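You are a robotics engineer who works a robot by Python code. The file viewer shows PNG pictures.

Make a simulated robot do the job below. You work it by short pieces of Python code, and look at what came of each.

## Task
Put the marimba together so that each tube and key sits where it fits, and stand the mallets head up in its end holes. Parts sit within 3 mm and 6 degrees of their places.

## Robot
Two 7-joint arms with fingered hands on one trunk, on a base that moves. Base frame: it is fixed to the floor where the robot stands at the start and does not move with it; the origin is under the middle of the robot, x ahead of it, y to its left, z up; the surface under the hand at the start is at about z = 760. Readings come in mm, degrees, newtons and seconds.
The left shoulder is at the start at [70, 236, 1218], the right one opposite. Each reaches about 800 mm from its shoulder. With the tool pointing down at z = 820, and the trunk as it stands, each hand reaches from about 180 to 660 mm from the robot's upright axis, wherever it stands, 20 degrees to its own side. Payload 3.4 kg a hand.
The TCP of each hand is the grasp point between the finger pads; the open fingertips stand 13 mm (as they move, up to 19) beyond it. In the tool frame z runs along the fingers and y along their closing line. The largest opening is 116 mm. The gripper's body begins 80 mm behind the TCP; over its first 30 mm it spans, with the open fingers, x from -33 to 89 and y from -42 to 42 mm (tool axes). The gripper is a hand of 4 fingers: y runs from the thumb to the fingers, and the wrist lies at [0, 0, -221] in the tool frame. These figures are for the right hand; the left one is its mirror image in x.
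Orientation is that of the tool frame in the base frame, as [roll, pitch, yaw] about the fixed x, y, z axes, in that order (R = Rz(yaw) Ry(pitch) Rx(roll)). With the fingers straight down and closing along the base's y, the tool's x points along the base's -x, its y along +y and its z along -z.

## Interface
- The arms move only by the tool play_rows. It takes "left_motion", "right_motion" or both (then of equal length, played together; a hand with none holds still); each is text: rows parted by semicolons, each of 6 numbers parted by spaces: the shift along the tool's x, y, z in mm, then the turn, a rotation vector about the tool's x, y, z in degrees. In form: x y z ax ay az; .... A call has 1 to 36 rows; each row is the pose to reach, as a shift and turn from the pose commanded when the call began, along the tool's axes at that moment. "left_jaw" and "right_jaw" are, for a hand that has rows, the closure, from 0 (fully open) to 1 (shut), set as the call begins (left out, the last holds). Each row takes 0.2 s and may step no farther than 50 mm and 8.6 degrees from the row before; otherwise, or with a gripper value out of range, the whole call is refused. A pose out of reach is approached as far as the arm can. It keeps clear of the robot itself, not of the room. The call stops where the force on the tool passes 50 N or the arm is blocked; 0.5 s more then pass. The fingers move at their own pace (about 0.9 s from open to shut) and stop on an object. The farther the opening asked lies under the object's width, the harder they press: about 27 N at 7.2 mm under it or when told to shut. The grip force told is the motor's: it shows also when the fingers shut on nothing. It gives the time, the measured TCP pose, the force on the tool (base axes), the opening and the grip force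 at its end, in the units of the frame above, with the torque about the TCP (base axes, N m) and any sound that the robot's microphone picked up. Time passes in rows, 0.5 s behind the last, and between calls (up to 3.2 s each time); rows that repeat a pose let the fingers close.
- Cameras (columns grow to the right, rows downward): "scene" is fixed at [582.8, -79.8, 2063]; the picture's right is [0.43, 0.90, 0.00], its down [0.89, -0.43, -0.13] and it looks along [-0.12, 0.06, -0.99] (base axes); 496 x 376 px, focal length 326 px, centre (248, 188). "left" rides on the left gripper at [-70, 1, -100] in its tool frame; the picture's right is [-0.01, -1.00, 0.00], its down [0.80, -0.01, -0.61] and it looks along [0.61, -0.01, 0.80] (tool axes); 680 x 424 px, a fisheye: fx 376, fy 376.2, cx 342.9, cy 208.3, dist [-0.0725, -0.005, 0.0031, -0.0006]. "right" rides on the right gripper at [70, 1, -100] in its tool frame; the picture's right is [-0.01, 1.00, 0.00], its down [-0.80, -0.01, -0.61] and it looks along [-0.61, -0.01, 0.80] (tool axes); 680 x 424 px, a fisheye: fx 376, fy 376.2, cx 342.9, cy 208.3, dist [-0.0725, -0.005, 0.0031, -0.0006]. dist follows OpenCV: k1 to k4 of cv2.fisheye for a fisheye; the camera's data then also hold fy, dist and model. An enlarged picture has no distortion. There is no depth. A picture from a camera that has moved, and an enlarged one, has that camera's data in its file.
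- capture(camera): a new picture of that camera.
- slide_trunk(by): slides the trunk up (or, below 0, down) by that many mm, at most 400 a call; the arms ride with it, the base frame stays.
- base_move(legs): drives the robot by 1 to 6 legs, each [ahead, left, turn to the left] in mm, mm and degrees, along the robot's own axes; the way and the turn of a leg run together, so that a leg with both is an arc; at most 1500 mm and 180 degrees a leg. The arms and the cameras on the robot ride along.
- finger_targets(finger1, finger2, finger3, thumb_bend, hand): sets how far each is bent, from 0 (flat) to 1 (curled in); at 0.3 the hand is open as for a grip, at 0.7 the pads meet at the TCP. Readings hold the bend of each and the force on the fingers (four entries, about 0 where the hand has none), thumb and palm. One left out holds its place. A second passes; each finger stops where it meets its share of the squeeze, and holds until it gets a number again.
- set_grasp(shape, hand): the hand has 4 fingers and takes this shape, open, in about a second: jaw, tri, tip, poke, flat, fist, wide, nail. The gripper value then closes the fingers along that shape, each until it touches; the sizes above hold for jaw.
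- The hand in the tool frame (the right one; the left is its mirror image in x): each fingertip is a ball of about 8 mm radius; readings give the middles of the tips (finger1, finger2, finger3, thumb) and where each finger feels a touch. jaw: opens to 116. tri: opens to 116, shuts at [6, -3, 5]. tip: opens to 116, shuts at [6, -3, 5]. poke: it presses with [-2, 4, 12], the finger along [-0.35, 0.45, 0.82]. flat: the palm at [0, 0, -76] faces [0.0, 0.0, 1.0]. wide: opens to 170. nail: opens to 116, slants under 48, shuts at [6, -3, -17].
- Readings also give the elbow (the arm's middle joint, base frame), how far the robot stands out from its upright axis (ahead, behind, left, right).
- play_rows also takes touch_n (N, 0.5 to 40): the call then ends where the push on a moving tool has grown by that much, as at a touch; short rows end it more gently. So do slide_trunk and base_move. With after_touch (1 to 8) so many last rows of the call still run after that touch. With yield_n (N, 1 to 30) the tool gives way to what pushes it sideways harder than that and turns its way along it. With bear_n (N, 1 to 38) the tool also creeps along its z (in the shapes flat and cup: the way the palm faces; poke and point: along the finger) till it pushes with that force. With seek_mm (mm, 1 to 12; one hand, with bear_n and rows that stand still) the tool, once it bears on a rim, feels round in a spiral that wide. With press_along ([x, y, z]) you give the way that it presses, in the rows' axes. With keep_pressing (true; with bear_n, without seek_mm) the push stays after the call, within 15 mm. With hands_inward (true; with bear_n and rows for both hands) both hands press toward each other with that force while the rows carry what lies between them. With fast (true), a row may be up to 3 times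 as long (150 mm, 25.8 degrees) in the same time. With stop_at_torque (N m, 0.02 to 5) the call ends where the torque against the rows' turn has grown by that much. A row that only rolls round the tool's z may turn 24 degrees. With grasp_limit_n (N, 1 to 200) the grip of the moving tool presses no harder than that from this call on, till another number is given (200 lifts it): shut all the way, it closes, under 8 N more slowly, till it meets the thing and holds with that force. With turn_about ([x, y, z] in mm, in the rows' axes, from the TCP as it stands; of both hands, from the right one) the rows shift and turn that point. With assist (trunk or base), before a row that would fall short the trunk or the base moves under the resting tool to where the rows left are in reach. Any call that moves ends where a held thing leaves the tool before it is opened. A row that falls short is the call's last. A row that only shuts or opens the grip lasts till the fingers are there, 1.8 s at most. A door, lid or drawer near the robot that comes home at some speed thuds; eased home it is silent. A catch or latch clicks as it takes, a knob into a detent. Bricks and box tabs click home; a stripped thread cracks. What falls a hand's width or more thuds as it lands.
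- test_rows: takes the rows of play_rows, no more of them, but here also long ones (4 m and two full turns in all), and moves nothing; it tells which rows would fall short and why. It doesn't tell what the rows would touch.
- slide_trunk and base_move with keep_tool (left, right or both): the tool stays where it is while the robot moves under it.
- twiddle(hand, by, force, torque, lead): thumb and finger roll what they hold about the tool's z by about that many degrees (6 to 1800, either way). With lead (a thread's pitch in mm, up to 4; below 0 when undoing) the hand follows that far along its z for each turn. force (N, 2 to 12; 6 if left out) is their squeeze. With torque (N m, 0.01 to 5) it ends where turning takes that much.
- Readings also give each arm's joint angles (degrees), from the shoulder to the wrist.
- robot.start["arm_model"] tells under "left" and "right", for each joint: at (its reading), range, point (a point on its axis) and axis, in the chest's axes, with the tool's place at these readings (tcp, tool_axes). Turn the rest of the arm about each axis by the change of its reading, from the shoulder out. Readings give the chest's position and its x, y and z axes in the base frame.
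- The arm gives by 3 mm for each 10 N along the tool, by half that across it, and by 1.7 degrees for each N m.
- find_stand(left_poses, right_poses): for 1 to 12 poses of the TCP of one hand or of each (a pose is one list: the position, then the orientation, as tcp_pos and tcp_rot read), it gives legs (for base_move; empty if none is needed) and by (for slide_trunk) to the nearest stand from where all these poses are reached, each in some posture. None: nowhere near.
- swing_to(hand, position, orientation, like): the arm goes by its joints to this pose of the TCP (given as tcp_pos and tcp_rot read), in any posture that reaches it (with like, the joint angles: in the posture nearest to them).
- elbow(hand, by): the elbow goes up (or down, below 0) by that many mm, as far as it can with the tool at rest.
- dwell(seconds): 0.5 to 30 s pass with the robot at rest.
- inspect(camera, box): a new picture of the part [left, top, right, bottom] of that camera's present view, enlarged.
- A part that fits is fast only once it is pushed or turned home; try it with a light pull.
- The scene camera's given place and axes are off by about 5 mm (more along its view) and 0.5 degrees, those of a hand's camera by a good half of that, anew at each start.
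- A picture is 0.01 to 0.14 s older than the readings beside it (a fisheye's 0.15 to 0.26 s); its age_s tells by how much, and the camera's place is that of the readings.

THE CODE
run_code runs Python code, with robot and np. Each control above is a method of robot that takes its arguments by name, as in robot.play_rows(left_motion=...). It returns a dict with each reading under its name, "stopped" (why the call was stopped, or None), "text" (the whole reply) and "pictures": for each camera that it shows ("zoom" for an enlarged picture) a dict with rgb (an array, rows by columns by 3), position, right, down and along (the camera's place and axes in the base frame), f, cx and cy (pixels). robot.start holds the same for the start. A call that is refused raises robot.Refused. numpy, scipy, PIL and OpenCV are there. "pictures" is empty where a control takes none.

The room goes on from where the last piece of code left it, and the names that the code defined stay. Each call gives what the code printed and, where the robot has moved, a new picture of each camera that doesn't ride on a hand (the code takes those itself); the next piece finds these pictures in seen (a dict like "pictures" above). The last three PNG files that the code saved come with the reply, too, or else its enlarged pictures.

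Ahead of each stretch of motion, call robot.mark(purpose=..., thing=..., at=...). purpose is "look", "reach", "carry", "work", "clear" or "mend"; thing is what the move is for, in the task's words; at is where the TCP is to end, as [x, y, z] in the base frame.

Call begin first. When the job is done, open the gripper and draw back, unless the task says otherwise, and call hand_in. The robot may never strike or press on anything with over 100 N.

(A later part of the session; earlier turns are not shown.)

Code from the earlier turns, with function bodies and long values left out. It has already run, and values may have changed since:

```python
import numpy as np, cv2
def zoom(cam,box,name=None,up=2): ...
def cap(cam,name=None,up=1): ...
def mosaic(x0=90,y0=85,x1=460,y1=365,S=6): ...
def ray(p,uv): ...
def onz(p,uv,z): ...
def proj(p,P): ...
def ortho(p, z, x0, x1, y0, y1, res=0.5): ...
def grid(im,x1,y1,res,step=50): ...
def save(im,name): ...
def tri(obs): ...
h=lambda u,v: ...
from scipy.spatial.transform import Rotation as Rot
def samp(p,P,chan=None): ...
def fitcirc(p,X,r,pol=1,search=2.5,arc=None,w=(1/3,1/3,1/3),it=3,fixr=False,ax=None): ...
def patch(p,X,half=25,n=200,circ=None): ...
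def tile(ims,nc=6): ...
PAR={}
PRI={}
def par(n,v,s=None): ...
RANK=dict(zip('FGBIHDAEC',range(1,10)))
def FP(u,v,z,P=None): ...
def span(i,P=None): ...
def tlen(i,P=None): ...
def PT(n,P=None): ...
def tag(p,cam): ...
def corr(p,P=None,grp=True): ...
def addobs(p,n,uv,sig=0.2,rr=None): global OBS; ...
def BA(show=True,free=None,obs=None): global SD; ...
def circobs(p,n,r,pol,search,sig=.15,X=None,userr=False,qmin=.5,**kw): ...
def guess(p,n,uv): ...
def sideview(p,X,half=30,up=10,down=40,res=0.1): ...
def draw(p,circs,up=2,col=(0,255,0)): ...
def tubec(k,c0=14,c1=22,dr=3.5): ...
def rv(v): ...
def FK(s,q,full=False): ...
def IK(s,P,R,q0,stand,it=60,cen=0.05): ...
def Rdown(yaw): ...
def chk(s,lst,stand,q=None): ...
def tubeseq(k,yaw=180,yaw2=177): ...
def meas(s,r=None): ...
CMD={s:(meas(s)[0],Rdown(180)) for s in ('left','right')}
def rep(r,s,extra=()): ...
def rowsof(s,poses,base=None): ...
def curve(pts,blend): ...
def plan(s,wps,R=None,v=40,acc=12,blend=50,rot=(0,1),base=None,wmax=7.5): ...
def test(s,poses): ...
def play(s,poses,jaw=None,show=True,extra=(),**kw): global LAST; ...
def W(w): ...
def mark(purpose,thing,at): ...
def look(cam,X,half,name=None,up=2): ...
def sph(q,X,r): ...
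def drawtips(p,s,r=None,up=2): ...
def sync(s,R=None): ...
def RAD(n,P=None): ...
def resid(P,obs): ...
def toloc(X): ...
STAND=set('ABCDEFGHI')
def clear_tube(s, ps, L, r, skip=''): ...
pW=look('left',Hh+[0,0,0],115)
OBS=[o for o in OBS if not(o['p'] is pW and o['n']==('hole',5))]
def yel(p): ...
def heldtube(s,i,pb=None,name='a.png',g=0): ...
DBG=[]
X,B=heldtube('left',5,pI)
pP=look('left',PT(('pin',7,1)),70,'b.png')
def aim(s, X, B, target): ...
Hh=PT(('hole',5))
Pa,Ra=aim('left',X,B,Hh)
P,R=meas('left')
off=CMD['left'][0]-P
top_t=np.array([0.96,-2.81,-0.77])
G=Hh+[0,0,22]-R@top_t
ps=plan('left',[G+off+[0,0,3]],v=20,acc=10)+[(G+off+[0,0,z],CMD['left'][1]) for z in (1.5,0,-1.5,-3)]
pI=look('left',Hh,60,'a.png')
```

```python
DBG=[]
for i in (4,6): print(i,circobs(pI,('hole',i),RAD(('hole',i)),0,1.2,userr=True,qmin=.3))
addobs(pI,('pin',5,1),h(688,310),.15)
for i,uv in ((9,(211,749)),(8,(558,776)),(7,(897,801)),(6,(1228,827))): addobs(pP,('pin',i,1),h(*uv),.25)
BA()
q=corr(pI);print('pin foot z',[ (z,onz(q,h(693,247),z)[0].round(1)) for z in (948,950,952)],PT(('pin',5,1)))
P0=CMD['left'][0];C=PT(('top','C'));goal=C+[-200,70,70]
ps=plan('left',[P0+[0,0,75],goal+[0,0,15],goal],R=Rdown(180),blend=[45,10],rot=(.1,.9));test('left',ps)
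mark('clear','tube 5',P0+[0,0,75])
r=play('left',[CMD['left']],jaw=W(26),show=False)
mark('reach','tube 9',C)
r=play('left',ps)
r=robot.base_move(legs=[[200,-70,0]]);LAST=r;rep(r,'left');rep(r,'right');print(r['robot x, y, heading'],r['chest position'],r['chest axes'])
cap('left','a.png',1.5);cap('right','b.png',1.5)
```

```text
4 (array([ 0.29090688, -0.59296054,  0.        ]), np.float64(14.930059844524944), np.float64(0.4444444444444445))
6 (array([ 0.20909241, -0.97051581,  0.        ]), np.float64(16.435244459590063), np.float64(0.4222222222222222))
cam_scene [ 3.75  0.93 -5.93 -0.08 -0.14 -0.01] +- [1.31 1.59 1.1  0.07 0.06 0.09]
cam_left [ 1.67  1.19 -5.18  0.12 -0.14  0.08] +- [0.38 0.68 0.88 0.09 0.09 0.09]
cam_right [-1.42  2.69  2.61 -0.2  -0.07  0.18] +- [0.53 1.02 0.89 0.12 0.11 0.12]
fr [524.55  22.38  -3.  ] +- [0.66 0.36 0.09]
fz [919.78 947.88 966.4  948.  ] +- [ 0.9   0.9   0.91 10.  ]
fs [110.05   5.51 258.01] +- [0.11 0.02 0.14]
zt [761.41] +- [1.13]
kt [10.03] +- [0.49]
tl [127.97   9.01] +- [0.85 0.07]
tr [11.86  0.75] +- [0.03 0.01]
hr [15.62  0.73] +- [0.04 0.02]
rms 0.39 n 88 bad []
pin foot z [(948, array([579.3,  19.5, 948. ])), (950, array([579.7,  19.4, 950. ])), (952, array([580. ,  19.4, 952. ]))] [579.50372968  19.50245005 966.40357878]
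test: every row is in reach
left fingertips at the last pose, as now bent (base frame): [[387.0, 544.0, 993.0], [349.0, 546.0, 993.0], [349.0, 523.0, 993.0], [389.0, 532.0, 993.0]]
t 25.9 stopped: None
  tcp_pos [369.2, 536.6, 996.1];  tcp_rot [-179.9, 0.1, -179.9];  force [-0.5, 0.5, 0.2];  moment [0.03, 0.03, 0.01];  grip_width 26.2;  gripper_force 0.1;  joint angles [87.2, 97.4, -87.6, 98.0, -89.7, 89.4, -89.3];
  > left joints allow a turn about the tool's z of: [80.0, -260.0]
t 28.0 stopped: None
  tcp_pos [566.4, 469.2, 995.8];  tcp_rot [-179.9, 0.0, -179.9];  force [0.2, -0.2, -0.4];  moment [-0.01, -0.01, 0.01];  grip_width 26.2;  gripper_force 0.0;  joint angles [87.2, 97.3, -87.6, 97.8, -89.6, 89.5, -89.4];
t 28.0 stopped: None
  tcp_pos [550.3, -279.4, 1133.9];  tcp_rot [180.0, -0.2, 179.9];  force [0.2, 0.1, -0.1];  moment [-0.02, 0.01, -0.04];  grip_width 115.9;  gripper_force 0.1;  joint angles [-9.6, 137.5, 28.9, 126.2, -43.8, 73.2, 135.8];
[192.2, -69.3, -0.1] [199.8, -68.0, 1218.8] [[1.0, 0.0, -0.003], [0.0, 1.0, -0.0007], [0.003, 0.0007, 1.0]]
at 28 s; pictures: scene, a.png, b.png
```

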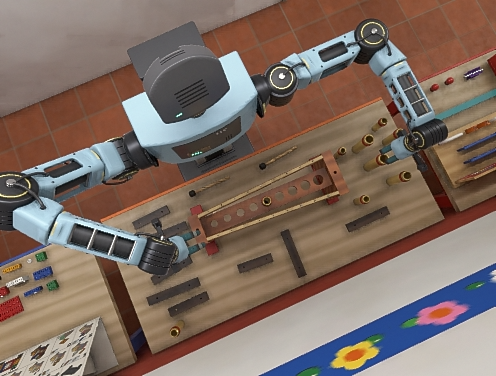

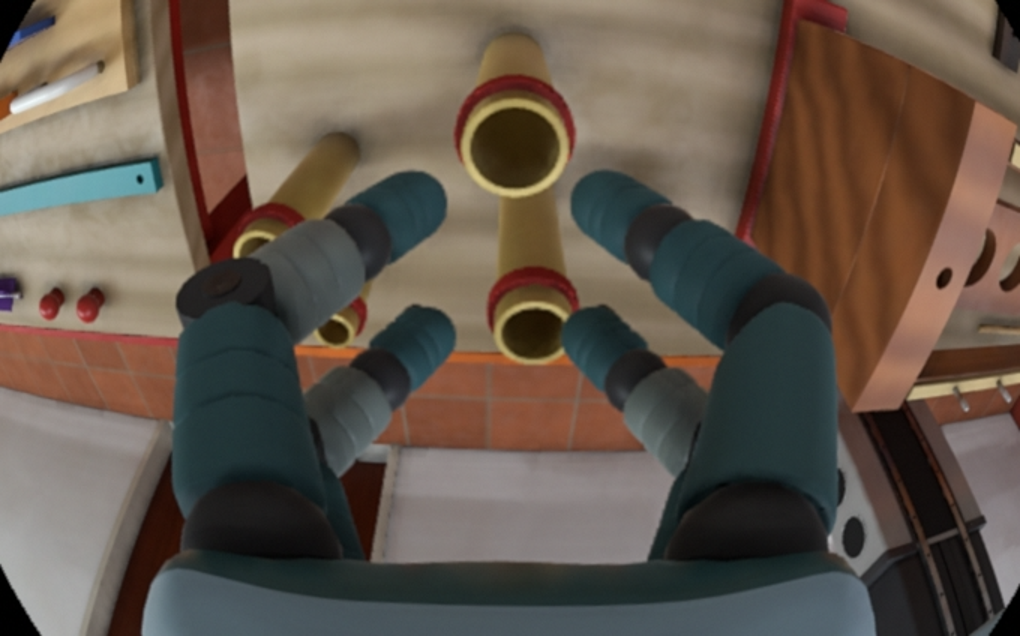

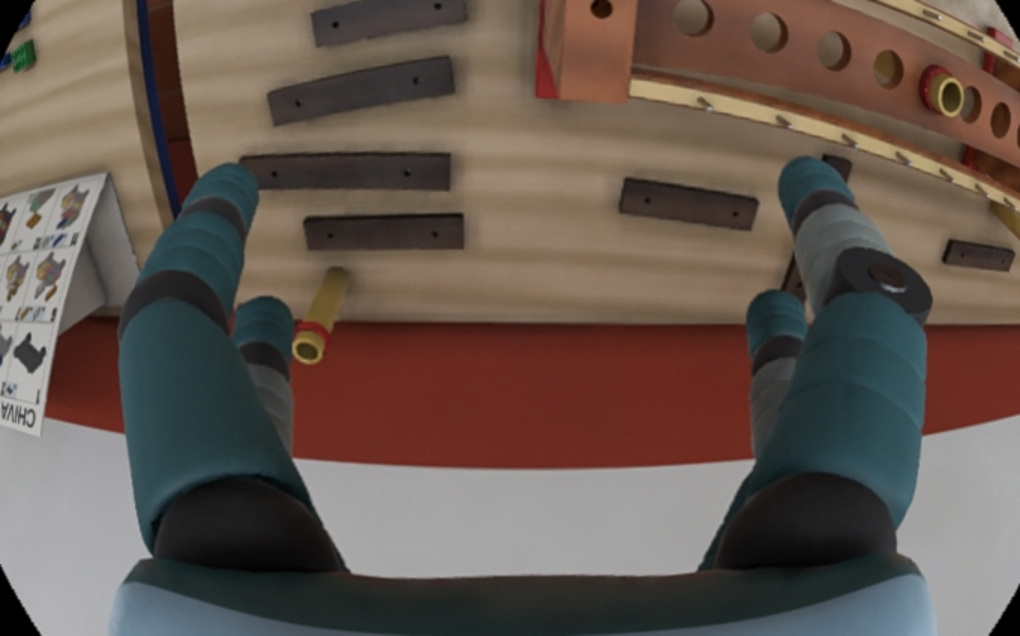

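```python
sync('left');sync('right')
DBG=[]
def obs_top(s,k,half=35,**kw):
    p=look(s,PT(('top',k)),half);d,rr,ql=circobs(p,('top',k),RAD(('top',k)),1,3,userr=True,sig=.1,qmin=.6);print(s,k,d.round(2),round(rr-RAD(('top',k)),2),round(ql,2));return p
def obs_n(s,ns,half=50,search=2):
    p=look(s,np.mean([PT(n) for n in ns],0),half)
    for n in ns:
        r0={'hole':RAD(n),'mh':5.65,'kh':3.05}[n[0]]
        d,rr,ql=circobs(p,n,r0,0 if n[0]=='hole' else 1,search,userr=n[0]=='hole',qmin=.6);print(s,n,d.round(2),round(rr-r0,2),round(ql,2))
    return p
obs_top('left','C');obs_top('left','E');obs_n('left',[('mh',1)],30)
obs_top('right','I');obs_n('right',[('mh',-1),('hole',1),('hole',2)],75);obs_n('right',[('hole',3),('hole',4)],55)
for k in 'gfedc': obs_n('right',[('kh',k,1),('kh',k,-1)],90,2.5)
save(tile(DBG,8),'a.png')
```

```text
left C [ 4.59 -0.56  0.  ] -0.15 1.0
left E [ 5.34 -0.33  0.  ] -0.06 0.83
left ('mh', 1) [-1.21  0.28  0.  ] 0.64 0.34
right I [-0.04 -0.26  0.  ] -0.04 1.0
right ('mh', -1) [ 2.45 -1.19  0.  ] 0.03 1.0
right ('hole', 1) [ 2.49 -1.4   0.  ] -0.03 0.87
right ('hole', 2) [ 2.52 -1.58  0.  ] -0.05 0.83
right ('hole', 3) [ 2.44 -1.84  0.  ] 0.04 0.87
right ('hole', 4) [ 2.54 -1.97  0.  ] 0.02 0.97
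right ('kh', 'g', 1) [ 1.98 -0.8   0.  ] 0.09 0.94
right ('kh', 'g', -1) [ 1.77 -0.71  0.  ] 0.13 1.0
right ('kh', 'f', 1) [ 1.63 -0.85  0.  ] 0.1 1.0
right ('kh', 'f', -1) [ 1.44 -0.61  0.  ] 0.04 1.0
right ('kh', 'e', 1) [ 1.18 -0.93  0.  ] 0.03 1.0
right ('kh', 'e', -1) [ 1.12 -0.51  0.  ] -0.0 1.0
right ('kh', 'd', 1) [ 1.03 -0.95  0.  ] -0.0 1.0
right ('kh', 'd', -1) [ 0.86 -0.65  0.  ] -0.02 1.0
right ('kh', 'c', 1) [ 1.37 -2.06  0.  ] -0.01 1.0
right ('kh', 'c', -1) [ 1.36 -1.71  0.  ] 0.01 1.0
at 28 s; pictures: a.png
```

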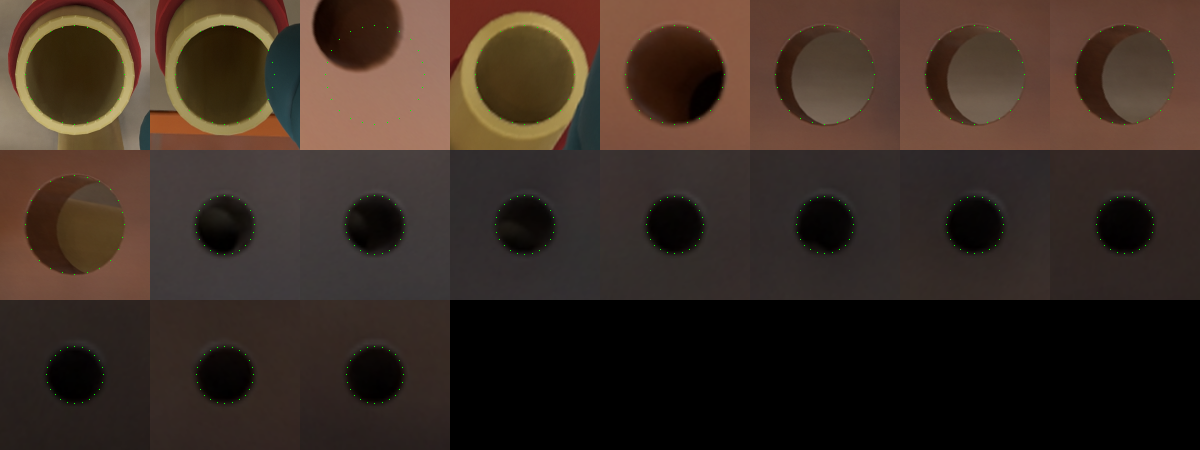

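```python
CUR=1;PST={'c1':0,'m1':0}
par('st0',[0,0,0],[8,8,1]);par('st1',[0,0,0],[.01,.01,.001])
for o in OBS:
    p=o['p'];p['st']=1 if (p['cam']=='left' and p['position'][0]>630) or (p['cam']=='right' and p['position'][0]>450) else 0
def stT(st,P):
    x,y,a=P['st%d'%st];Rz=rv([0,0,np.radians(a)]);c=np.array([520,0,0.]);return Rz,c+[x,y,0]-Rz@c
_corr0=corr
def corr(p,P=None,grp=True):
    P=P or PAR;q=_corr0(p,P,grp);Rz,t=stT(p.get('st',0),P)
    q.update(position=Rz@q['position']+t,right=Rz@q['right'],down=Rz@q['down'],along=Rz@q['along']);return q
_tag0=tag
def tag(p,cam):
    _tag0(p,cam);p['st']=0 if cam=='scene' else CUR;return p
_PT0=PT
def PT(n,P=None):
    P=P or PAR;X=_PT0(n,P)
    if n[0]=='pt': Rz,t=stT(PST[n[1]],P);return Rz@X+t
    return X
print([(o['p']['cam'],o['n']) for o in OBS if o['p']['st']==1])
BA();DBG=[]
obs_n('left',[('mh',1)],30);obs_top('left','C');obs_top('left','E')
BA();print(PT(('top','C')),PT(('top','E')),SD['TC'])
```

```text
[('left', ('top', 'C')), ('left', ('top', 'E')), ('right', ('top', 'I')), ('right', ('mh', -1)), ('right', ('hole', 1)), ('right', ('hole', 2)), ('right', ('hole', 3)), ('right', ('hole', 4)), ('right', ('kh', 'g', 1)), ('right', ('kh', 'g', -1)), ('right', ('kh', 'f', 1)), ('right', ('kh', 'f', -1)), ('right', ('kh', 'e', 1)), ('right', ('kh', 'e', -1)), ('right', ('kh', 'd', 1)), ('right', ('kh', 'd', -1)), ('right', ('kh', 'c', 1)), ('right', ('kh', 'c', -1))]
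cam_scene [ 4.07  1.07 -6.21 -0.08 -0.17 -0.04] +- [1.13 1.25 1.03 0.05 0.05 0.08]
cam_left [ 1.66  1.   -5.28  0.04 -0.1   0.05] +- [0.36 0.67 0.87 0.08 0.08 0.09]
cam_right [-1.52  3.32  2.19 -0.26 -0.06  0.15] +- [0.5  0.97 0.86 0.08 0.08 0.09]
fr [528.22  21.24  -3.02] +- [0.77 0.52 0.07]
fz [919.77 947.87 966.39 948.  ] +- [ 0.89  0.9   0.9  10.  ]
fs [110.1    5.51 258.03] +- [0.09 0.02 0.11]
zt [761.44] +- [1.03]
kt [10.03] +- [0.49]
tl [127.41   8.93] +- [0.6  0.07]
tr [11.87  0.75] +- [0.03 0.01]
hr [15.63  0.73] +- [0.04 0.01]
st0 [ 3.6  -1.02 -0.07] +- [0.43 0.46 0.07]
st1 [-0.  0.  0.] +- [0.01 0.01 0.  ]
rms 0.4 n 106 bad []
left ('mh', 1) [0.99 2.75 0.  ] 0.08 0.96
left C [0.01 0.04 0.  ] -0.05 1.0
left E [0.13 0.07 0.  ] 0.04 0.83
cam_scene [ 4.77  0.72 -5.73 -0.1  -0.19 -0.04] +- [1.11 1.25 1.02 0.05 0.05 0.08]
cam_left [ 1.44  1.09 -5.29  0.07 -0.04  0.1 ] +- [0.35 0.67 0.87 0.08 0.08 0.08]
cam_right [-1.32  3.12  2.3  -0.27 -0.07  0.15] +- [0.49 0.96 0.86 0.08 0.08 0.08]
fr [528.14  21.41  -3.03] +- [0.77 0.52 0.07]
fz [919.52 947.53 966.17 948.  ] +- [ 0.89  0.89  0.9  10.  ]
fs [110.09   5.51 258.06] +- [0.09 0.02 0.12]
zt [761.33] +- [1.03]
kt [10.03] +- [0.49]
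tl [127.65   9.02] +- [0.59 0.06]
tr [11.87  0.74] +- [0.03 0.01]
hr [15.63  0.73] +- [0.04 0.01]
st0 [ 3.48 -1.   -0.08] +- [0.42 0.45 0.06]
st1 [-0.  0.  0.] +- [0.01 0.01 0.  ]
rms 0.41 n 109 bad []
[572.43959025 466.6100327  925.05704946] [485.9866624  457.42277898 916.03764826] [0.73973125 0.43669379]
at 28 s; pictures: 129_zoom.png, 131_zoom.png, 133_zoom.png
```

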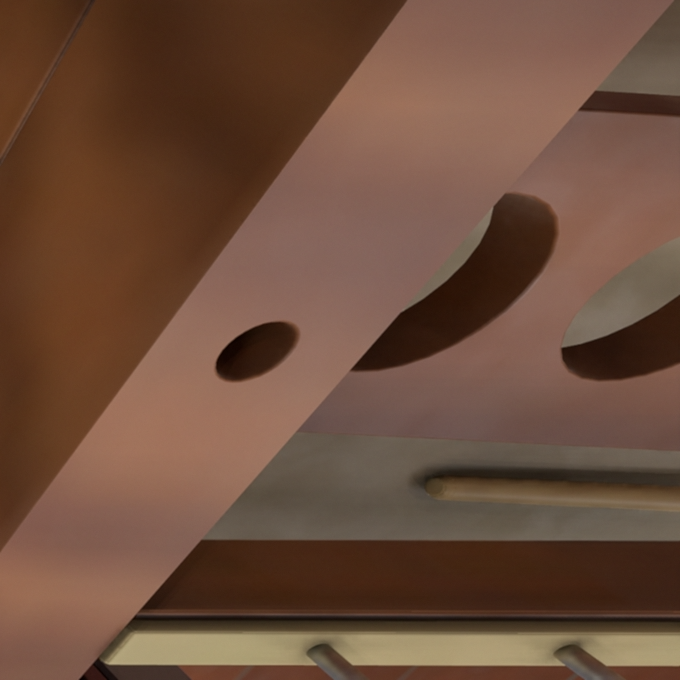

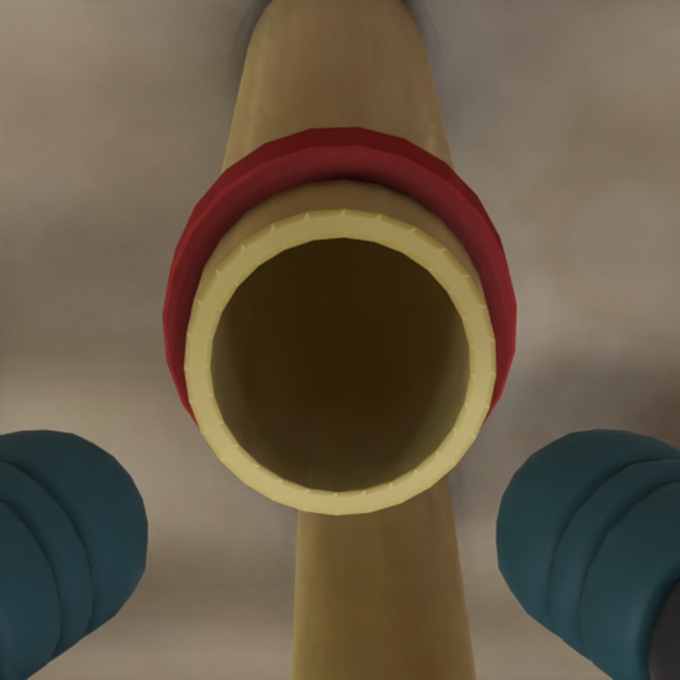

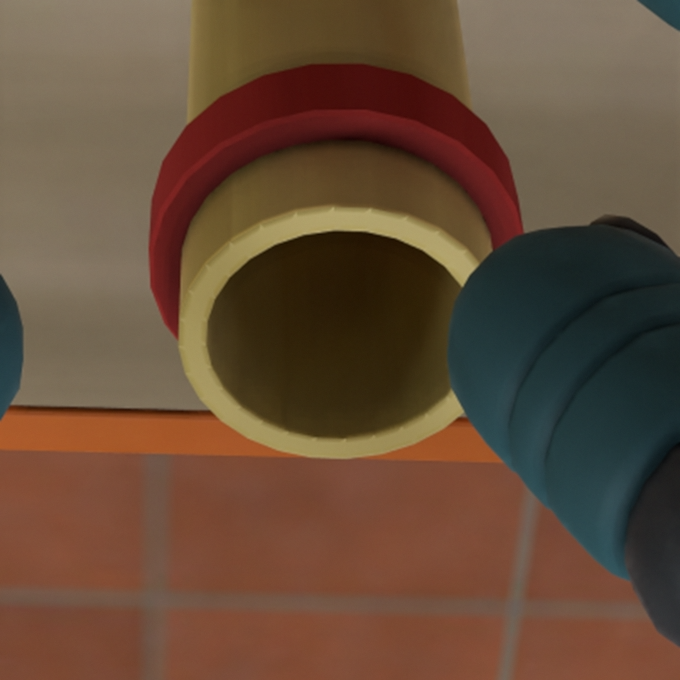

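```python
def quiet(): save(np.zeros((8,8,3),np.uint8),'z.png')
def grab_tube(s,k,dz,w=50,lim=12):
    T=PT(('top',k));G=T+[0,0,dz];off=CMD[s][0]-meas(s)[0]
    ps=plan(s,[G+off+[0,0,28],G+off],v=22,acc=7,blend=25)
    mark('reach','tube %d'%RANK[k],G)
    r=play(s,ps,jaw=W(w),show=False);print('at',(meas(s)[0]-G).round(2),r['stopped'],r[s+'_force'])
    r=play(s,[CMD[s]]*5,jaw=1.0,grasp_limit_n=lim,extra=('fingertips','finger forces'));print(r.get(s+'_touch'))
    return r
r=grab_tube('left','C',0.8)
X,B=heldtube('left',9)
```

```text
at [-1.14 -0.91  0.04] None [0.0, 0.3, 0.4]
t 32.4 stopped: None
  tcp_pos [571.2, 465.8, 925.7];  tcp_rot [-179.9, 0.1, -179.9];  force [0.4, -0.4, 0.3];  moment [0.01, -0.01, -0.02];  grip_width 12.9;  gripper_force 12.3;  joint angles [80.3, 94.4, -93.2, 95.3, -90.4, 77.0, -89.0];  fingertips [[-19.3, 15.0, 4.2], [18.6, 14.2, 3.7], [19.4, -13.2, 4.1], [-20.0, -12.4, 4.5]];  finger forces [10.4, 10.0, 9.8, 0.0, 10.5, 0.0];
  > left joints allow a turn about the tool's z of: [80.0, -260.0]
[[-15.2, 11.9, 6.0], [15.7, 11.1, 6.2], [13.4, -11.5, 7.9], [-15.4, -9.3, 5.4]]
top tool [-1.25  1.53 -1.88] q 0.93  foot tool [  0.83   1.55 161.8 ] q 0.97  foot [570.65 467.06 763.9 ] tilt [0.63 0.09] foot-hole [  31.95  245.93 -155.62]
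at 32 s; pictures: scene, a.png
```

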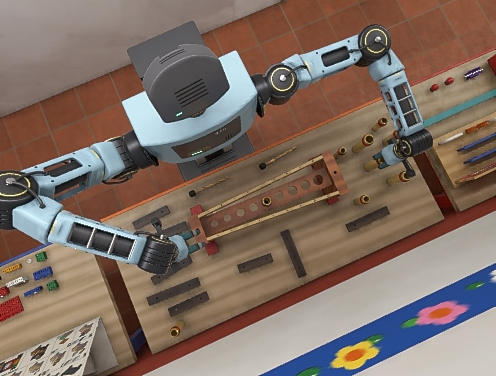

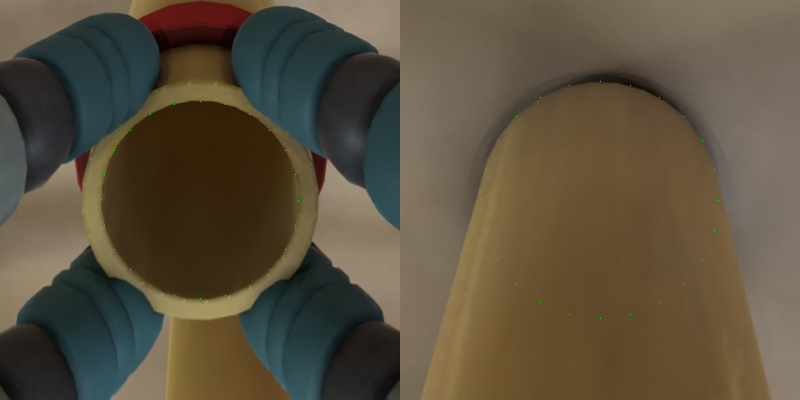

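```python
def carry_tube(s,k,X,B,yaw,clear=975,blend=[90,45],hov=12,via=None,go=True,rot=(.15,.85)):
    i=RANK[k];Hh=PT(('hole',i));P,R=meas(s);Pc,Rc=CMD[s]
    ft=R.T@(B-P);axt=R.T@(X-B);axt/=np.linalg.norm(axt)
    R1=Rdown(yaw);R1=rv(np.cross(R1@axt,[0,0,1]))@R1
    P1=Hh+[0,0,hov]-R1@ft+(Pc-P);zc=clear+ft[2]
    wps=[np.r_[Pc[:2],zc]]+([np.r_[v,zc] for v in via] if via else [])+[np.r_[P1[:2],zc],P1]
    ps=[(Pc+[0,0,2],Rc)];ps+=plan(s,wps,R=R1,blend=blend,rot=rot,acc=10,base=ps[0])
    print(len(ps),clear_tube(s,ps,ft[2],RAD(('top',k))+3,k));t=test(s,ps)
    if not go or 'every row is in reach' not in t['text']: return None
    mark('carry','tube %d'%i,Hh+[0,0,22]);r=play(s,ps,extra=('fingertips','finger forces'));STAND.discard(k);return r
carry_tube('left','C',X,B,177,clear=968,blend=[70,35],go=False)
```

```text
16 {'rail': np.float64(40.0), 'end': np.float64(15.5)}
test: every row is in reach
left fingertips at the last pose, as now bent (base frame): [[558.0, 234.0, 1091.0], [520.0, 235.0, 1090.0], [519.0, 208.0, 1090.0], [558.0, 207.0, 1091.0]]
at 32 s; pictures: scene
```

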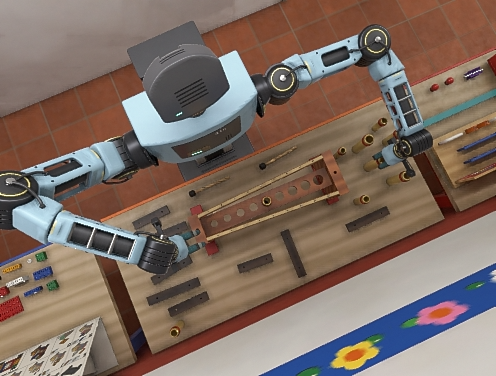

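```python
def hover_check(s,i,g=0,filled=()):
    global DBG
    DBG=[];Hh=PT(('hole',i));pW=look(s,Hh,115);got=[]
    for j in range(max(1,i-3),min(9,i+3)+1):
        if j==i or j in FILLED: continue
        if abs(j-i)>2: p=look(s,PT(('hole',j)),35)
        else: p=pW
        d,rr,ql=circobs(p,('hole',j),RAD(('hole',j)),0,1.3,userr=True,qmin=.6);got.append((j,d[:2].round(2).tolist(),round(ql,2)))
    for sg in (-1,1):
        if abs(sg*258-50*(i-5))<170:
            d,rr,ql=circobs(look(s,PT(('mh',sg)),25),('mh',sg),5.65,1,2,qmin=.6,sig=.1);got.append(('mh',d[:2].round(2).tolist(),round(ql,2)))
    print(got)
    BA(False);print('fr',PAR['fr'].round(2),PAR['fz'].round(2))
    return heldtube(s,i,g=g)
FILLED={5}
r=carry_tube('left','C',X,B,177,clear=968,blend=[70,35])
X,B=hover_check('left',9)
```

```text
16 {'rail': np.float64(40.0), 'end': np.float64(15.5)}
test: every row is in reach
left fingertips at the last pose, as now bent (base frame): [[558.0, 234.0, 1091.0], [520.0, 235.0, 1090.0], [519.0, 208.0, 1090.0], [558.0, 207.0, 1091.0]]
t 37.1 stopped: None
  tcp_pos [538.3, 219.9, 1093.7];  tcp_rot [-179.7, 0.5, 177.2];  force [-0.6, 0.1, -1.1];  moment [0.01, 0.01, -0.02];  grip_width 12.8;  gripper_force 12.4;  joint angles [92.0, 81.6, -71.3, 131.7, -76.0, 104.5, -40.8];  fingertips [[-19.3, 15.0, 4.2], [18.8, 13.0, 3.9], [19.4, -13.2, 4.1], [-20.0, -12.4, 4.5]];  finger forces [12.0, 12.6, 11.6, 0.1, 12.7, 0.0];
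  > left joints allow a turn about the tool's z of: [130.0, -210.0]
[(6, [-3.65, 1.45], np.float64(0.91)), (7, [-3.66, 1.56], np.float64(0.78)), (8, [-3.29, 1.52], np.float64(0.71)), ('mh', [-3.88, 1.95], np.float64(1.0))]
fr [526.98  21.94  -3.06] [919.51 947.55 966.2  948.  ]
top tool [-1.33  1.11 -0.8 ] q 0.96  foot tool [ -0.73   3.05 162.86] q 0.62  foot [540.55 221.98 930.84] tilt [-0.31 -0.36] foot-hole [ 2.88  0.33 11.33]
at 37 s; pictures: scene, a.png
```

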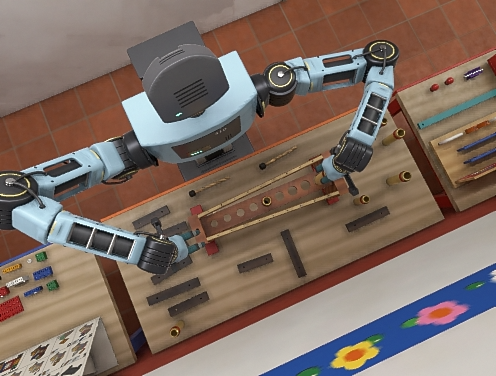

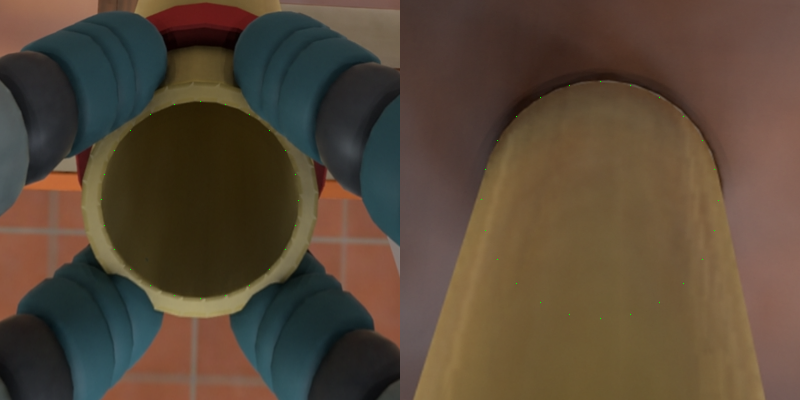

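```python
DBG=[]
n0=len(OBS)
for n in [('mh',-1)]: obs_n('scene',[n],100)
obs_n('scene',[('hole',2),('hole',3)],100)
obs_n('right',[('mh',-1),('hole',1),('hole',2)],75);obs_n('right',[('hole',3),('hole',4)],55)
OBS=OBS[:n0]
for n in PRI:
    if n.startswith('g_'): PRI[n]=(PRI[n][0],np.array([1.2]*3+[.3]*3))
def tag(p,cam):
    p['cam']=cam;p['st']=0 if cam=='scene' else CUR
    p['grp']=None if cam=='scene' else 'g_%s_%.1f_%.1f_%.1f'%((cam,)+tuple(p['position']))
    if p['grp'] and p['grp'] not in PAR: par(p['grp'],[0]*6,[1.2]*3+[.3]*3)
    return p
BA()
for n in PAR:
    if n.startswith('g_') and any(o['p']['grp']==n for o in OBS): print(n,PAR[n].round(2),SD[n].round(2),sum(o['p']['grp']==n for o in OBS))
print(LAST['chest position'],LAST['robot x, y, heading'],LAST['chest axes'],LAST['right_tcp_pos'])
cap('left','a.png',1.5)
```

```text
scene ('mh', -1) [-0.2  -0.09  0.  ] 0.07 0.52
scene ('hole', 2) [0.22 0.23 0.  ] -0.52 0.89
scene ('hole', 3) [ 0.26 -0.02  0.  ] -0.49 0.92
right ('mh', -1) [-3.76  0.99  0.  ] 0.07 1.0
right ('hole', 1) [-3.73  0.91  0.  ] -0.01 0.84
right ('hole', 2) [-3.79  0.93  0.  ] -0.0 0.84
right ('hole', 3) [-3.96  0.83  0.  ] 0.07 0.84
right ('hole', 4) [-3.95  0.86  0.  ] 0.03 0.97
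cam_scene [ 3.61 -0.39 -5.17 -0.11 -0.16  0.02] +- [1.37 1.48 1.24 0.06 0.06 0.15]
cam_left [ 1.58  1.35 -4.28  0.12 -0.03  0.16] +- [0.66 0.97 1.15 0.14 0.15 0.15]
cam_right [-1.21  1.02  1.44 -0.21 -0.07  0.14] +- [1.01 1.48 1.35 0.18 0.18 0.19]
fr [525.91  21.5   -3.07] +- [1.37 1.06 0.15]
fz [918.97 947.04 965.54 948.  ] +- [ 1.12  1.12  1.13 10.  ]
fs [110.09   5.51 258.06] +- [0.1  0.02 0.12]
zt [760.83] +- [1.22]
kt [10.01] +- [0.49]
tl [127.51   9.01] +- [0.61 0.07]
tr [11.88  0.75] +- [0.03 0.01]
hr [15.64  0.73] +- [0.04 0.01]
st0 [ 2.26 -0.7  -0.06] +- [1.06 1.05 0.15]
st1 [-0.  0.  0.] +- [0.01 0.01 0.  ]
rms 0.41 n 113 bad []
g_left_459.9_130.2_1277.8 [-0.38  0.35  0.05  0.01 -0.05 -0.02] [0.65 0.78 0.7  0.15 0.14 0.15] 8
g_right_283.5_-210.8_1233.5 [-0.19  0.19  1.01 -0.05 -0.05  0.08] [0.94 0.97 0.9  0.18 0.18 0.19] 22
g_left_434.2_289.8_1031.7 [-0.32  0.11  0.34 -0.05 -0.06 -0.02] [0.79 0.78 0.8  0.26 0.26 0.3 ] 2
g_left_437.8_289.2_988.2 [ 0.31  0.06 -1.4   0.14  0.04  0.  ] [0.85 0.95 1.02 0.28 0.28 0.3 ] 1
g_left_594.6_18.6_1160.1 [ 1.07 -0.32  0.33  0.04 -0.11 -0.04] [0.66 0.71 0.59 0.16 0.13 0.14] 14
g_left_595.1_18.8_1040.1 [-0.15  0.18  0.15 -0.08 -0.13 -0.03] [0.66 0.69 0.62 0.18 0.16 0.17] 3
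g_left_636.7_469.8_1094.1 [-0.58  1.35 -0.24 -0.1   0.15  0.1 ] [0.94 0.93 0.79 0.18 0.19 0.17] 5
g_right_481.9_-279.2_1232.9 [-0.09  0.04 -0.68 -0.16 -0.02  0.06] [0.99 1.01 0.93 0.18 0.18 0.19] 16
g_left_606.5_219.0_1194.8 [ 0.41 -1.42 -0.21  0.17  0.13  0.15] [0.97 0.93 0.72 0.22 0.2  0.16] 4
[197.2, -69.0, 1219.5] [192.2, -69.3, -0.1] [[1.0, 0.0001, -0.0017], [-0.0001, 1.0, -0.0005], [0.0017, 0.0005, 1.0]] [548.7, -280.0, 1133.3]
at 37 s; pictures: a.png
```

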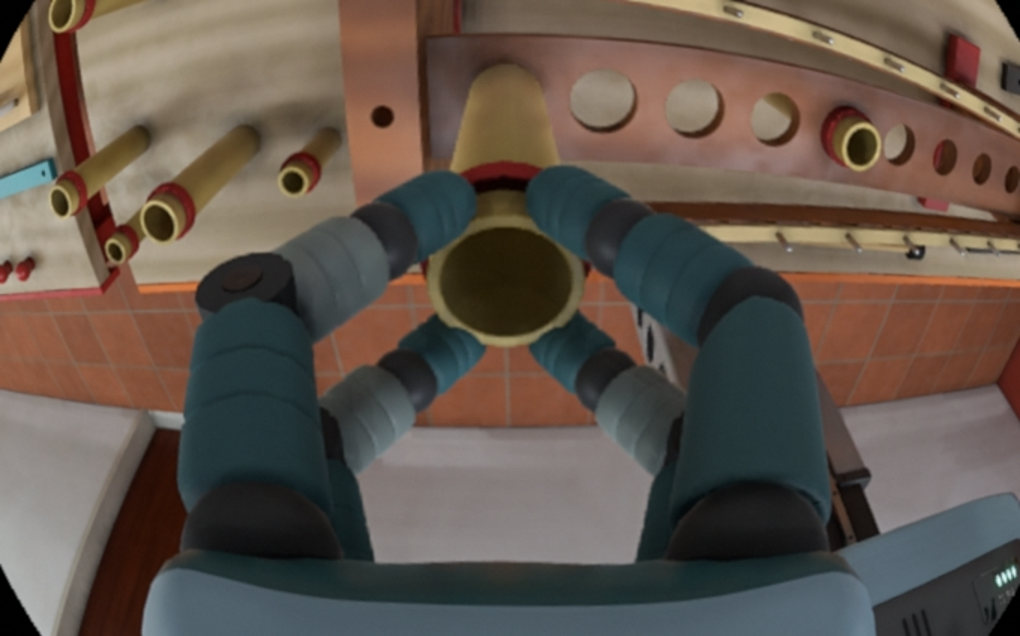

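```python
GS=np.array([.6]*3+[.13]*3)
for n in PRI:
    if n.startswith('g_'): PRI[n]=(PRI[n][0],GS.copy())
for n in ('g_left_636.7_469.8_1094.1','g_right_481.9_-279.2_1232.9'): PRI[n]=(PRI[n][0],np.array([5]*3+[.3]*3))
def tag(p,cam):
    p['cam']=cam;p['st']=0 if cam=='scene' else CUR
    p['grp']=None if cam=='scene' else 'g_%s_%.1f_%.1f_%.1f'%((cam,)+tuple(p['position']))
    if p['grp'] and p['grp'] not in PAR: par(p['grp'],[0]*6,GS)
    return p
BA(False);DBG=[]
obs_top('right','I');obs_n('right',[('mh',-1),('hole',1),('hole',2)],75);obs_n('right',[('hole',3),('hole',4)],55)
for k in 'gfedc': obs_n('right',[('kh',k,1),('kh',k,-1)],90,2.5)
for k in 'EFDG': obs_top('left',k)
BA()
for n in PAR:
    if n.startswith('g_') and any(o['p']['grp']==n for o in OBS): print(n,PAR[n].round(2),SD[n].round(2),sum(o['p']['grp']==n for o in OBS))
X,B=heldtube('left',9)
pb=look('left',PT(('hole',9)),32)
save(draw(corr(pb),[(PT(('hole',9)),RAD(('hole',9))),(B,RAD(('top','C'))+3)]),'b.png')
```

```text
right I [-1.89  0.08  0.  ] 0.02 1.0
right ('mh', -1) [-1.7  -0.55  0.  ] 0.05 1.0
right ('hole', 1) [-1.68 -0.76  0.  ] -0.04 0.86
right ('hole', 2) [-1.74 -0.86  0.  ] -0.03 0.89
right ('hole', 3) [-1.92 -1.07  0.  ] 0.04 0.83
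right ('hole', 4) [-1.93 -1.15  0.  ] 0.0 0.96
right ('kh', 'g', 1) [-1.49 -0.52  0.  ] 0.08 0.9
right ('kh', 'g', -1) [-1.47 -0.39  0.  ] 0.11 0.99
right ('kh', 'f', 1) [-1.59 -0.32  0.  ] 0.11 1.0
right ('kh', 'f', -1) [-1.46 -0.27  0.  ] 0.03 1.0
right ('kh', 'e', 1) [-1.7  -0.32  0.  ] 0.01 1.0
right ('kh', 'e', -1) [-1.52 -0.15  0.  ] 0.0 1.0
right ('kh', 'd', 1) [-1.79 -0.24  0.  ] -0.01 1.0
right ('kh', 'd', -1) [-1.68 -0.17  0.  ] -0.01 1.0
right ('kh', 'c', 1) [-2.08 -0.64  0.  ] -0.01 1.0
right ('kh', 'c', -1) [-1.91 -0.48  0.  ] -0.0 1.0
left E [-0.17 -0.26  0.  ] 0.03 1.0
left F [-0.15 -0.09  0.  ] 0.08 1.0
left D [-0.35 -0.42  0.  ] 0.02 1.0
left G [-0.3  -0.36  0.  ] 0.07 1.0
cam_scene [ 3.74  0.31 -6.06 -0.11 -0.15  0.03] +- [1.19 1.27 1.07 0.05 0.05 0.11]
cam_left [ 1.79  1.28 -5.1   0.12 -0.13  0.15] +- [0.46 0.76 0.94 0.09 0.09 0.1 ]
cam_right [-1.11  2.62  2.12 -0.23 -0.11  0.22] +- [0.62 1.14 1.02 0.1  0.11 0.12]
fr [524.03  22.99  -3.07] +- [0.94 0.62 0.12]
fz [919.74 947.8  966.34 948.  ] +- [ 0.95  0.96  0.96 10.  ]
fs [110.08   5.51 258.07] +- [0.09 0.02 0.1 ]
zt [761.61] +- [1.08]
kt [10.04] +- [0.49]
tl [127.46   9.01] +- [0.58 0.05]
tr [11.89  0.75] +- [0.03 0.01]
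hr [15.65  0.73] +- [0.03 0.01]
st0 [-0.39  0.79 -0.05] +- [0.6  0.6  0.09]
st1 [ 0. -0.  0.] +- [0.01 0.01 0.  ]
rms 0.39 n 133 bad []
g_left_459.9_130.2_1277.8 [-0.42  0.08 -0.11  0.    0.03 -0.02] [0.38 0.45 0.44 0.08 0.07 0.08] 8
g_right_283.5_-210.8_1233.5 [-0.26 -0.26  0.2  -0.02 -0.01 -0.01] [0.51 0.51 0.47 0.09 0.09 0.09] 22
g_left_434.2_289.8_1031.7 [-0.32  0.11  0.04 -0.01 -0.04 -0.01] [0.41 0.44 0.49 0.12 0.12 0.13] 2
g_left_437.8_289.2_988.2 [ 0.2  -0.07 -0.51  0.05  0.02  0.  ] [0.5  0.55 0.57 0.13 0.13 0.13] 1
g_left_594.6_18.6_1160.1 [ 0.78 -0.34  0.08  0.05 -0.01 -0.02] [0.38 0.41 0.34 0.09 0.07 0.07] 14
g_left_595.1_18.8_1040.1 [-0.34  0.18 -0.1  -0.04 -0.04 -0.01] [0.38 0.4  0.38 0.11 0.09 0.1 ] 3
g_left_636.7_469.8_1094.1 [-2.29  3.72  1.04 -0.03  0.24  0.09] [0.92 0.98 0.72 0.17 0.17 0.11] 5
g_right_481.9_-279.2_1232.9 [ 1.19 -2.63 -3.11 -0.14  0.03 -0.03] [0.59 0.58 0.49 0.09 0.09 0.09] 16
g_left_606.5_219.0_1194.8 [ 0.24  0.05  0.3  -0.02 -0.03  0.07] [0.51 0.49 0.43 0.09 0.08 0.08] 8
g_right_478.9_-279.3_1232.8 [ 0.18  0.45 -0.04 -0.   -0.02  0.05] [0.51 0.52 0.48 0.09 0.09 0.09] 16
top tool [ 0.63  1.38 -0.92] q 0.99  foot tool [  2.25   3.81 162.54] q 0.67  foot [537.61 222.89 931.13] tilt [ 0.04 -0.55] foot-hole [ 2.86  0.19 11.39]
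at 37 s; pictures: a.png, b.png
```

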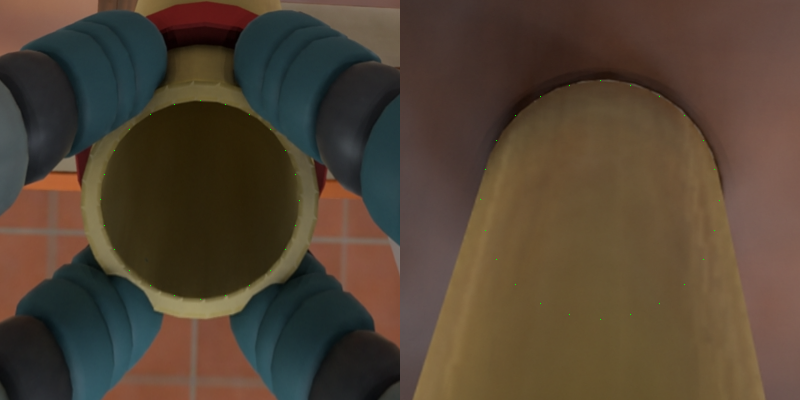

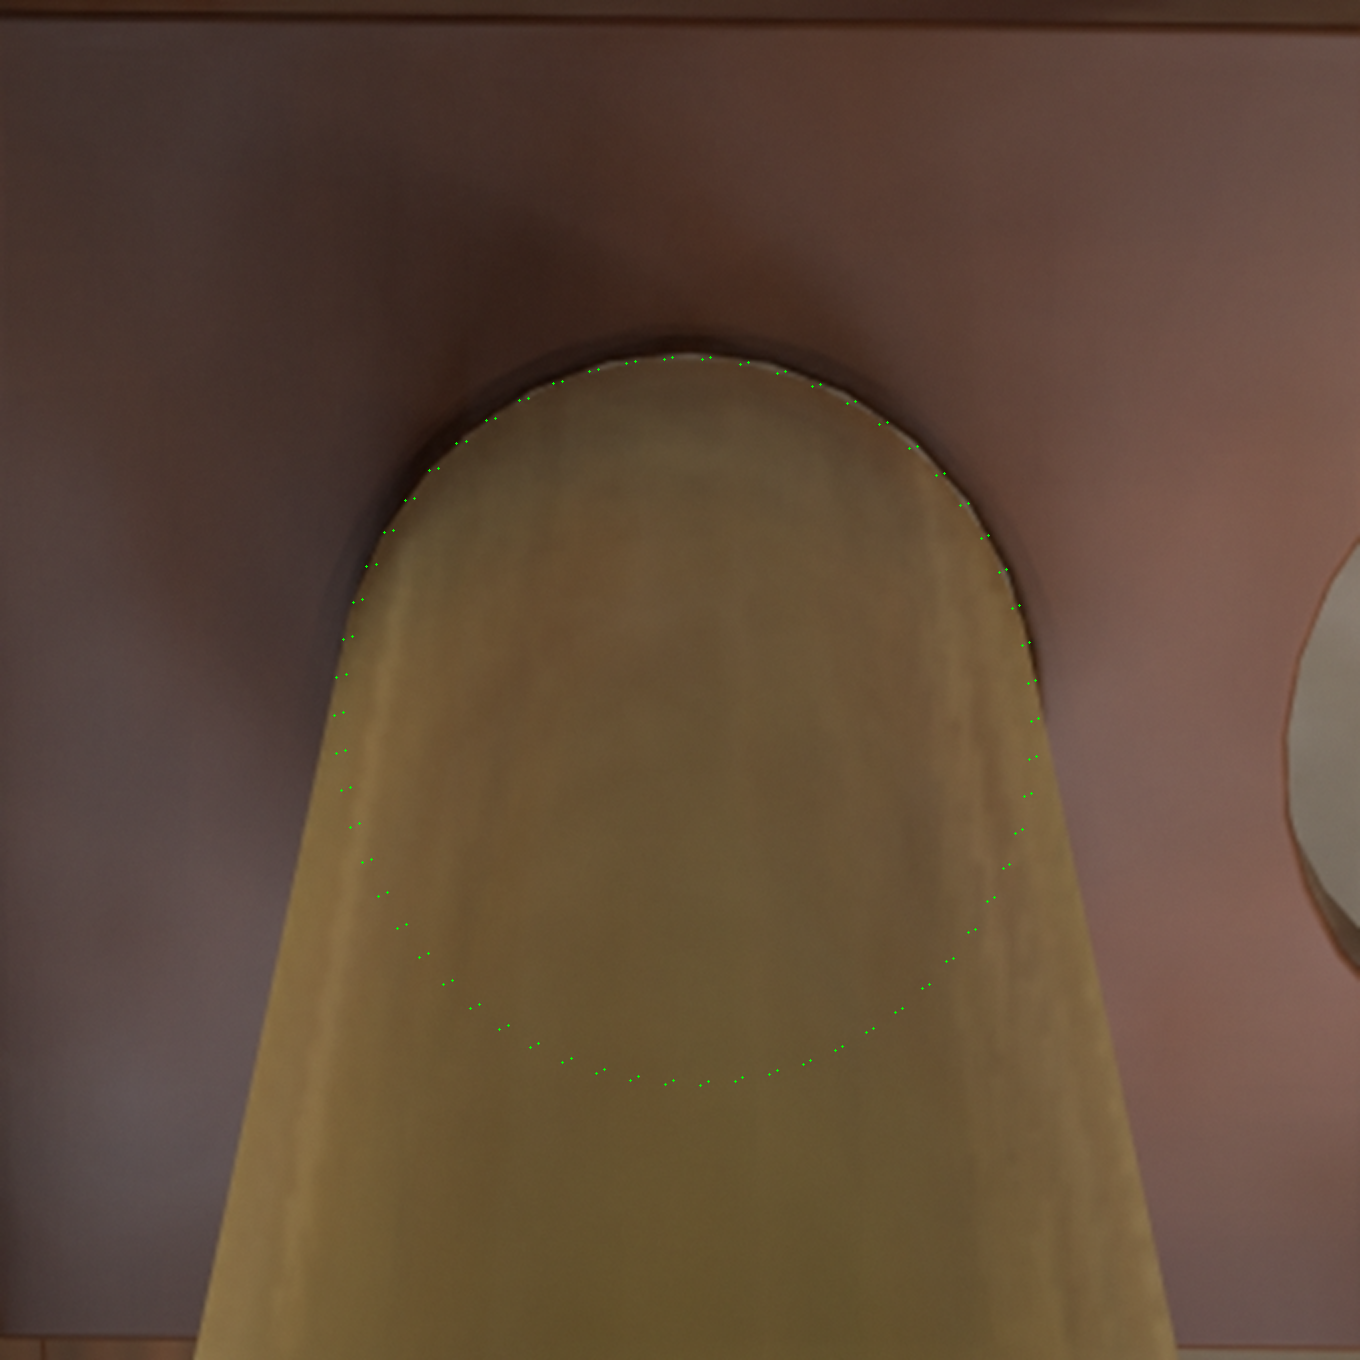

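```python
PRI['st0']=(np.zeros(3),np.array([.3,.3,.03]))
def enter(s,i,X,B,tn=3):
    Hh=PT(('hole',i));Pa,Ra=aim(s,X,B,Hh);hz=B[2]-Hh[2];z1=min(4.5,hz-1)
    ps=plan(s,[Pa+[0,0,z1]],R=Ra,v=4,acc=4)+[(Pa+[0,0,z],Ra) for z in (z1-1.2,z1-2.7,0,-3,-7.5,-12)]
    mark('carry','tube %d'%i,Hh+[0,0,22])
    r=play(s,ps,touch_n=tn,extra=('finger forces',));print('cmd-meas',(CMD[s][0]-meas(s)[0]).round(2));return r
def seat(s,i,top_t,gap=0.4,**kw):
    Hh=PT(('hole',i));P,R=meas(s);off=CMD[s][0]-P;G=Hh+[0,0,22+gap]-R@top_t
    ps=plan(s,[G+off+[0,0,1.0]],v=18,acc=5)+[(G+off,CMD[s][1])]
    mark('carry','tube %d'%i,G);r=play(s,ps,extra=('finger forces',),**kw);print('from goal',(meas(s)[0]-G).round(2));return r
P,R=meas('left');top_t=R.T@(X-P)
r=enter('left',9,X,B)
pb=look('left',PT(('hole',9)),40,'a.png',1)
```

```text
t 39.5 stopped: None
  tcp_pos [533.6, 223.0, 1071.5];  tcp_rot [-179.5, 0.8, 177.1];  force [0.1, 0.0, -0.6];  moment [0.03, 0.04, 0.02];  grip_width 12.7;  gripper_force 11.7;  joint angles [89.1, 84.3, -72.9, 134.3, -79.1, 100.5, -41.8];  finger forces [12.2, 12.4, 11.8, 0.0, 12.9, 0.1];
  > left joints allow a turn about the tool's z of: [130.0, -210.0]
cmd-meas [ 2.06 -1.14 -1.4 ]
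at 39 s; pictures: scene, a.png
```

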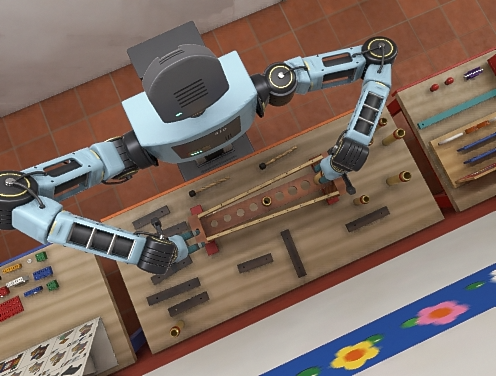

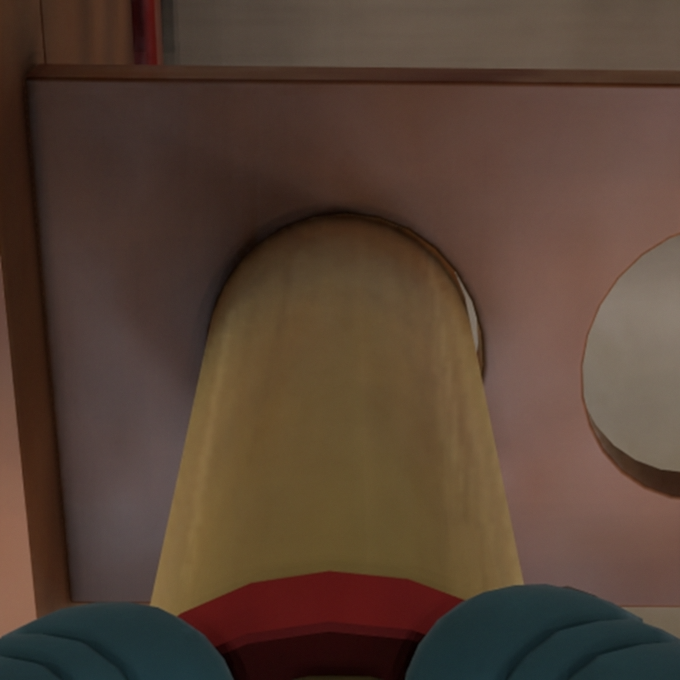

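```python
def seat(s,i,top_t,gap=0.3,pre=16):
    Hh=PT(('hole',i));P,R=meas(s);off=CMD[s][0]-P;G=Hh+[0,0,22+gap]-R@top_t
    ps=plan(s,[G+off+[0,0,pre]],v=22,acc=7)
    if 'every row is in reach' not in robot.test_rows(**{s+'_motion':rowsof(s,ps+[(G+off,CMD[s][1])])})['text']: test(s,ps+[(G+off,CMD[s][1])]);raise Exception('reach')
    mark('carry','tube %d'%i,G);r=play(s,ps,show=False);print('pre',(meas(s)[0]-G).round(2),r[s+'_force'],r['stopped'])
    if r['stopped']: raise Exception(r['stopped'])
    P,R=meas(s);off=CMD[s][0]-P;G=Hh+[0,0,22+gap]-R@top_t
    ps=[(G+off+[0,0,z],CMD[s][1]) for z in (pre-5,pre-10,3,1,0)]
    r=play(s,ps,touch_n=4,extra=('finger forces',));print('from goal',(meas(s)[0]-G).round(2));return r
def ease(ps):
    # finish a move with two short steps so that pictures and readings are settled
    (P0,R0),(P1,R1)=ps[-2],ps[-1];w=Rot.from_matrix(R0.T@R1).as_rotvec()
    return ps[:-1]+[(P0+(P1-P0)*f,R0@rv(w*f)) for f in (0.7,0.95,1.0)]
def next_tube(s,i,k,wrel,yaw=180,hov=40,zc=None):
    P0=CMD[s][0];T=PT(('top',k));off=P0-meas(s)[0];zc=zc or 1005
    mark('clear','tube %d'%i,P0+[0,0,50]);play(s,[CMD[s]],jaw=W(wrel),show=False);FILLED.add(i)
    ps=ease(plan(s,[np.r_[P0[:2],zc],np.r_[T[:2]+off[:2],zc],T+off+[0,0,hov]],R=Rdown(yaw),blend=[35,45],rot=(.15,.85)))
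    t=test(s,ps)
    if 'every row is in reach' not in t['text']: raise Exception('reach')
    mark('reach','tube %d'%RANK[k],T);r=play(s,ps)
    global DBG;DBG=[];obs_top(s,k);BA(False);print(PT(('top',k)).round(2));return r
r=seat('left',9,top_t)
assert abs(meas('left')[0][2]-941.5)<2.5
r=next_tube('left',9,'E',26)
cap('left','a.png',1.5)
```

```text
pre [ 0.37 -1.58 15.46] [-5.1, 2.6, 3.3] None
t 43.0 stopped: None
  tcp_pos [536.0, 220.3, 942.6];  tcp_rot [-179.4, 0.8, 177.2];  force [-2.9, 1.2, 2.1];  moment [0.02, 0.07, 0.04];  grip_width 13.6;  gripper_force 11.9;  joint angles [72.5, 84.6, -84.1, 134.7, -99.7, 82.1, -42.1];  finger forces [12.7, 17.4, 13.2, 0.0, 16.2, 0.0];
  > left joints allow a turn about the tool's z of: [130.0, -210.0]
from goal [ 0.67 -0.98  1.47]
test: every row is in reach
left fingertips at the last pose, as now bent (base frame): [[501.0, 482.0, 950.0], [463.0, 482.0, 950.0], [463.0, 439.0, 950.0], [501.0, 439.0, 950.0]]
t 47.2 stopped: None
  tcp_pos [481.9, 459.8, 954.3];  tcp_rot [-179.8, 0.0, -179.8];  force [0.1, -0.5, 0.4];  moment [0.01, -0.03, 0.0];  grip_width 26.9;  gripper_force 0.1;  joint angles [74.6, 114.0, -86.8, 113.5, -88.6, 77.5, -90.5];
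  > left joints allow a turn about the tool's z of: [80.0, -260.0]
left E [ 1.65 -0.72  0.  ] -0.23 0.94
[482.38 458.63 915.81]
at 47 s; pictures: scene, a.png
```

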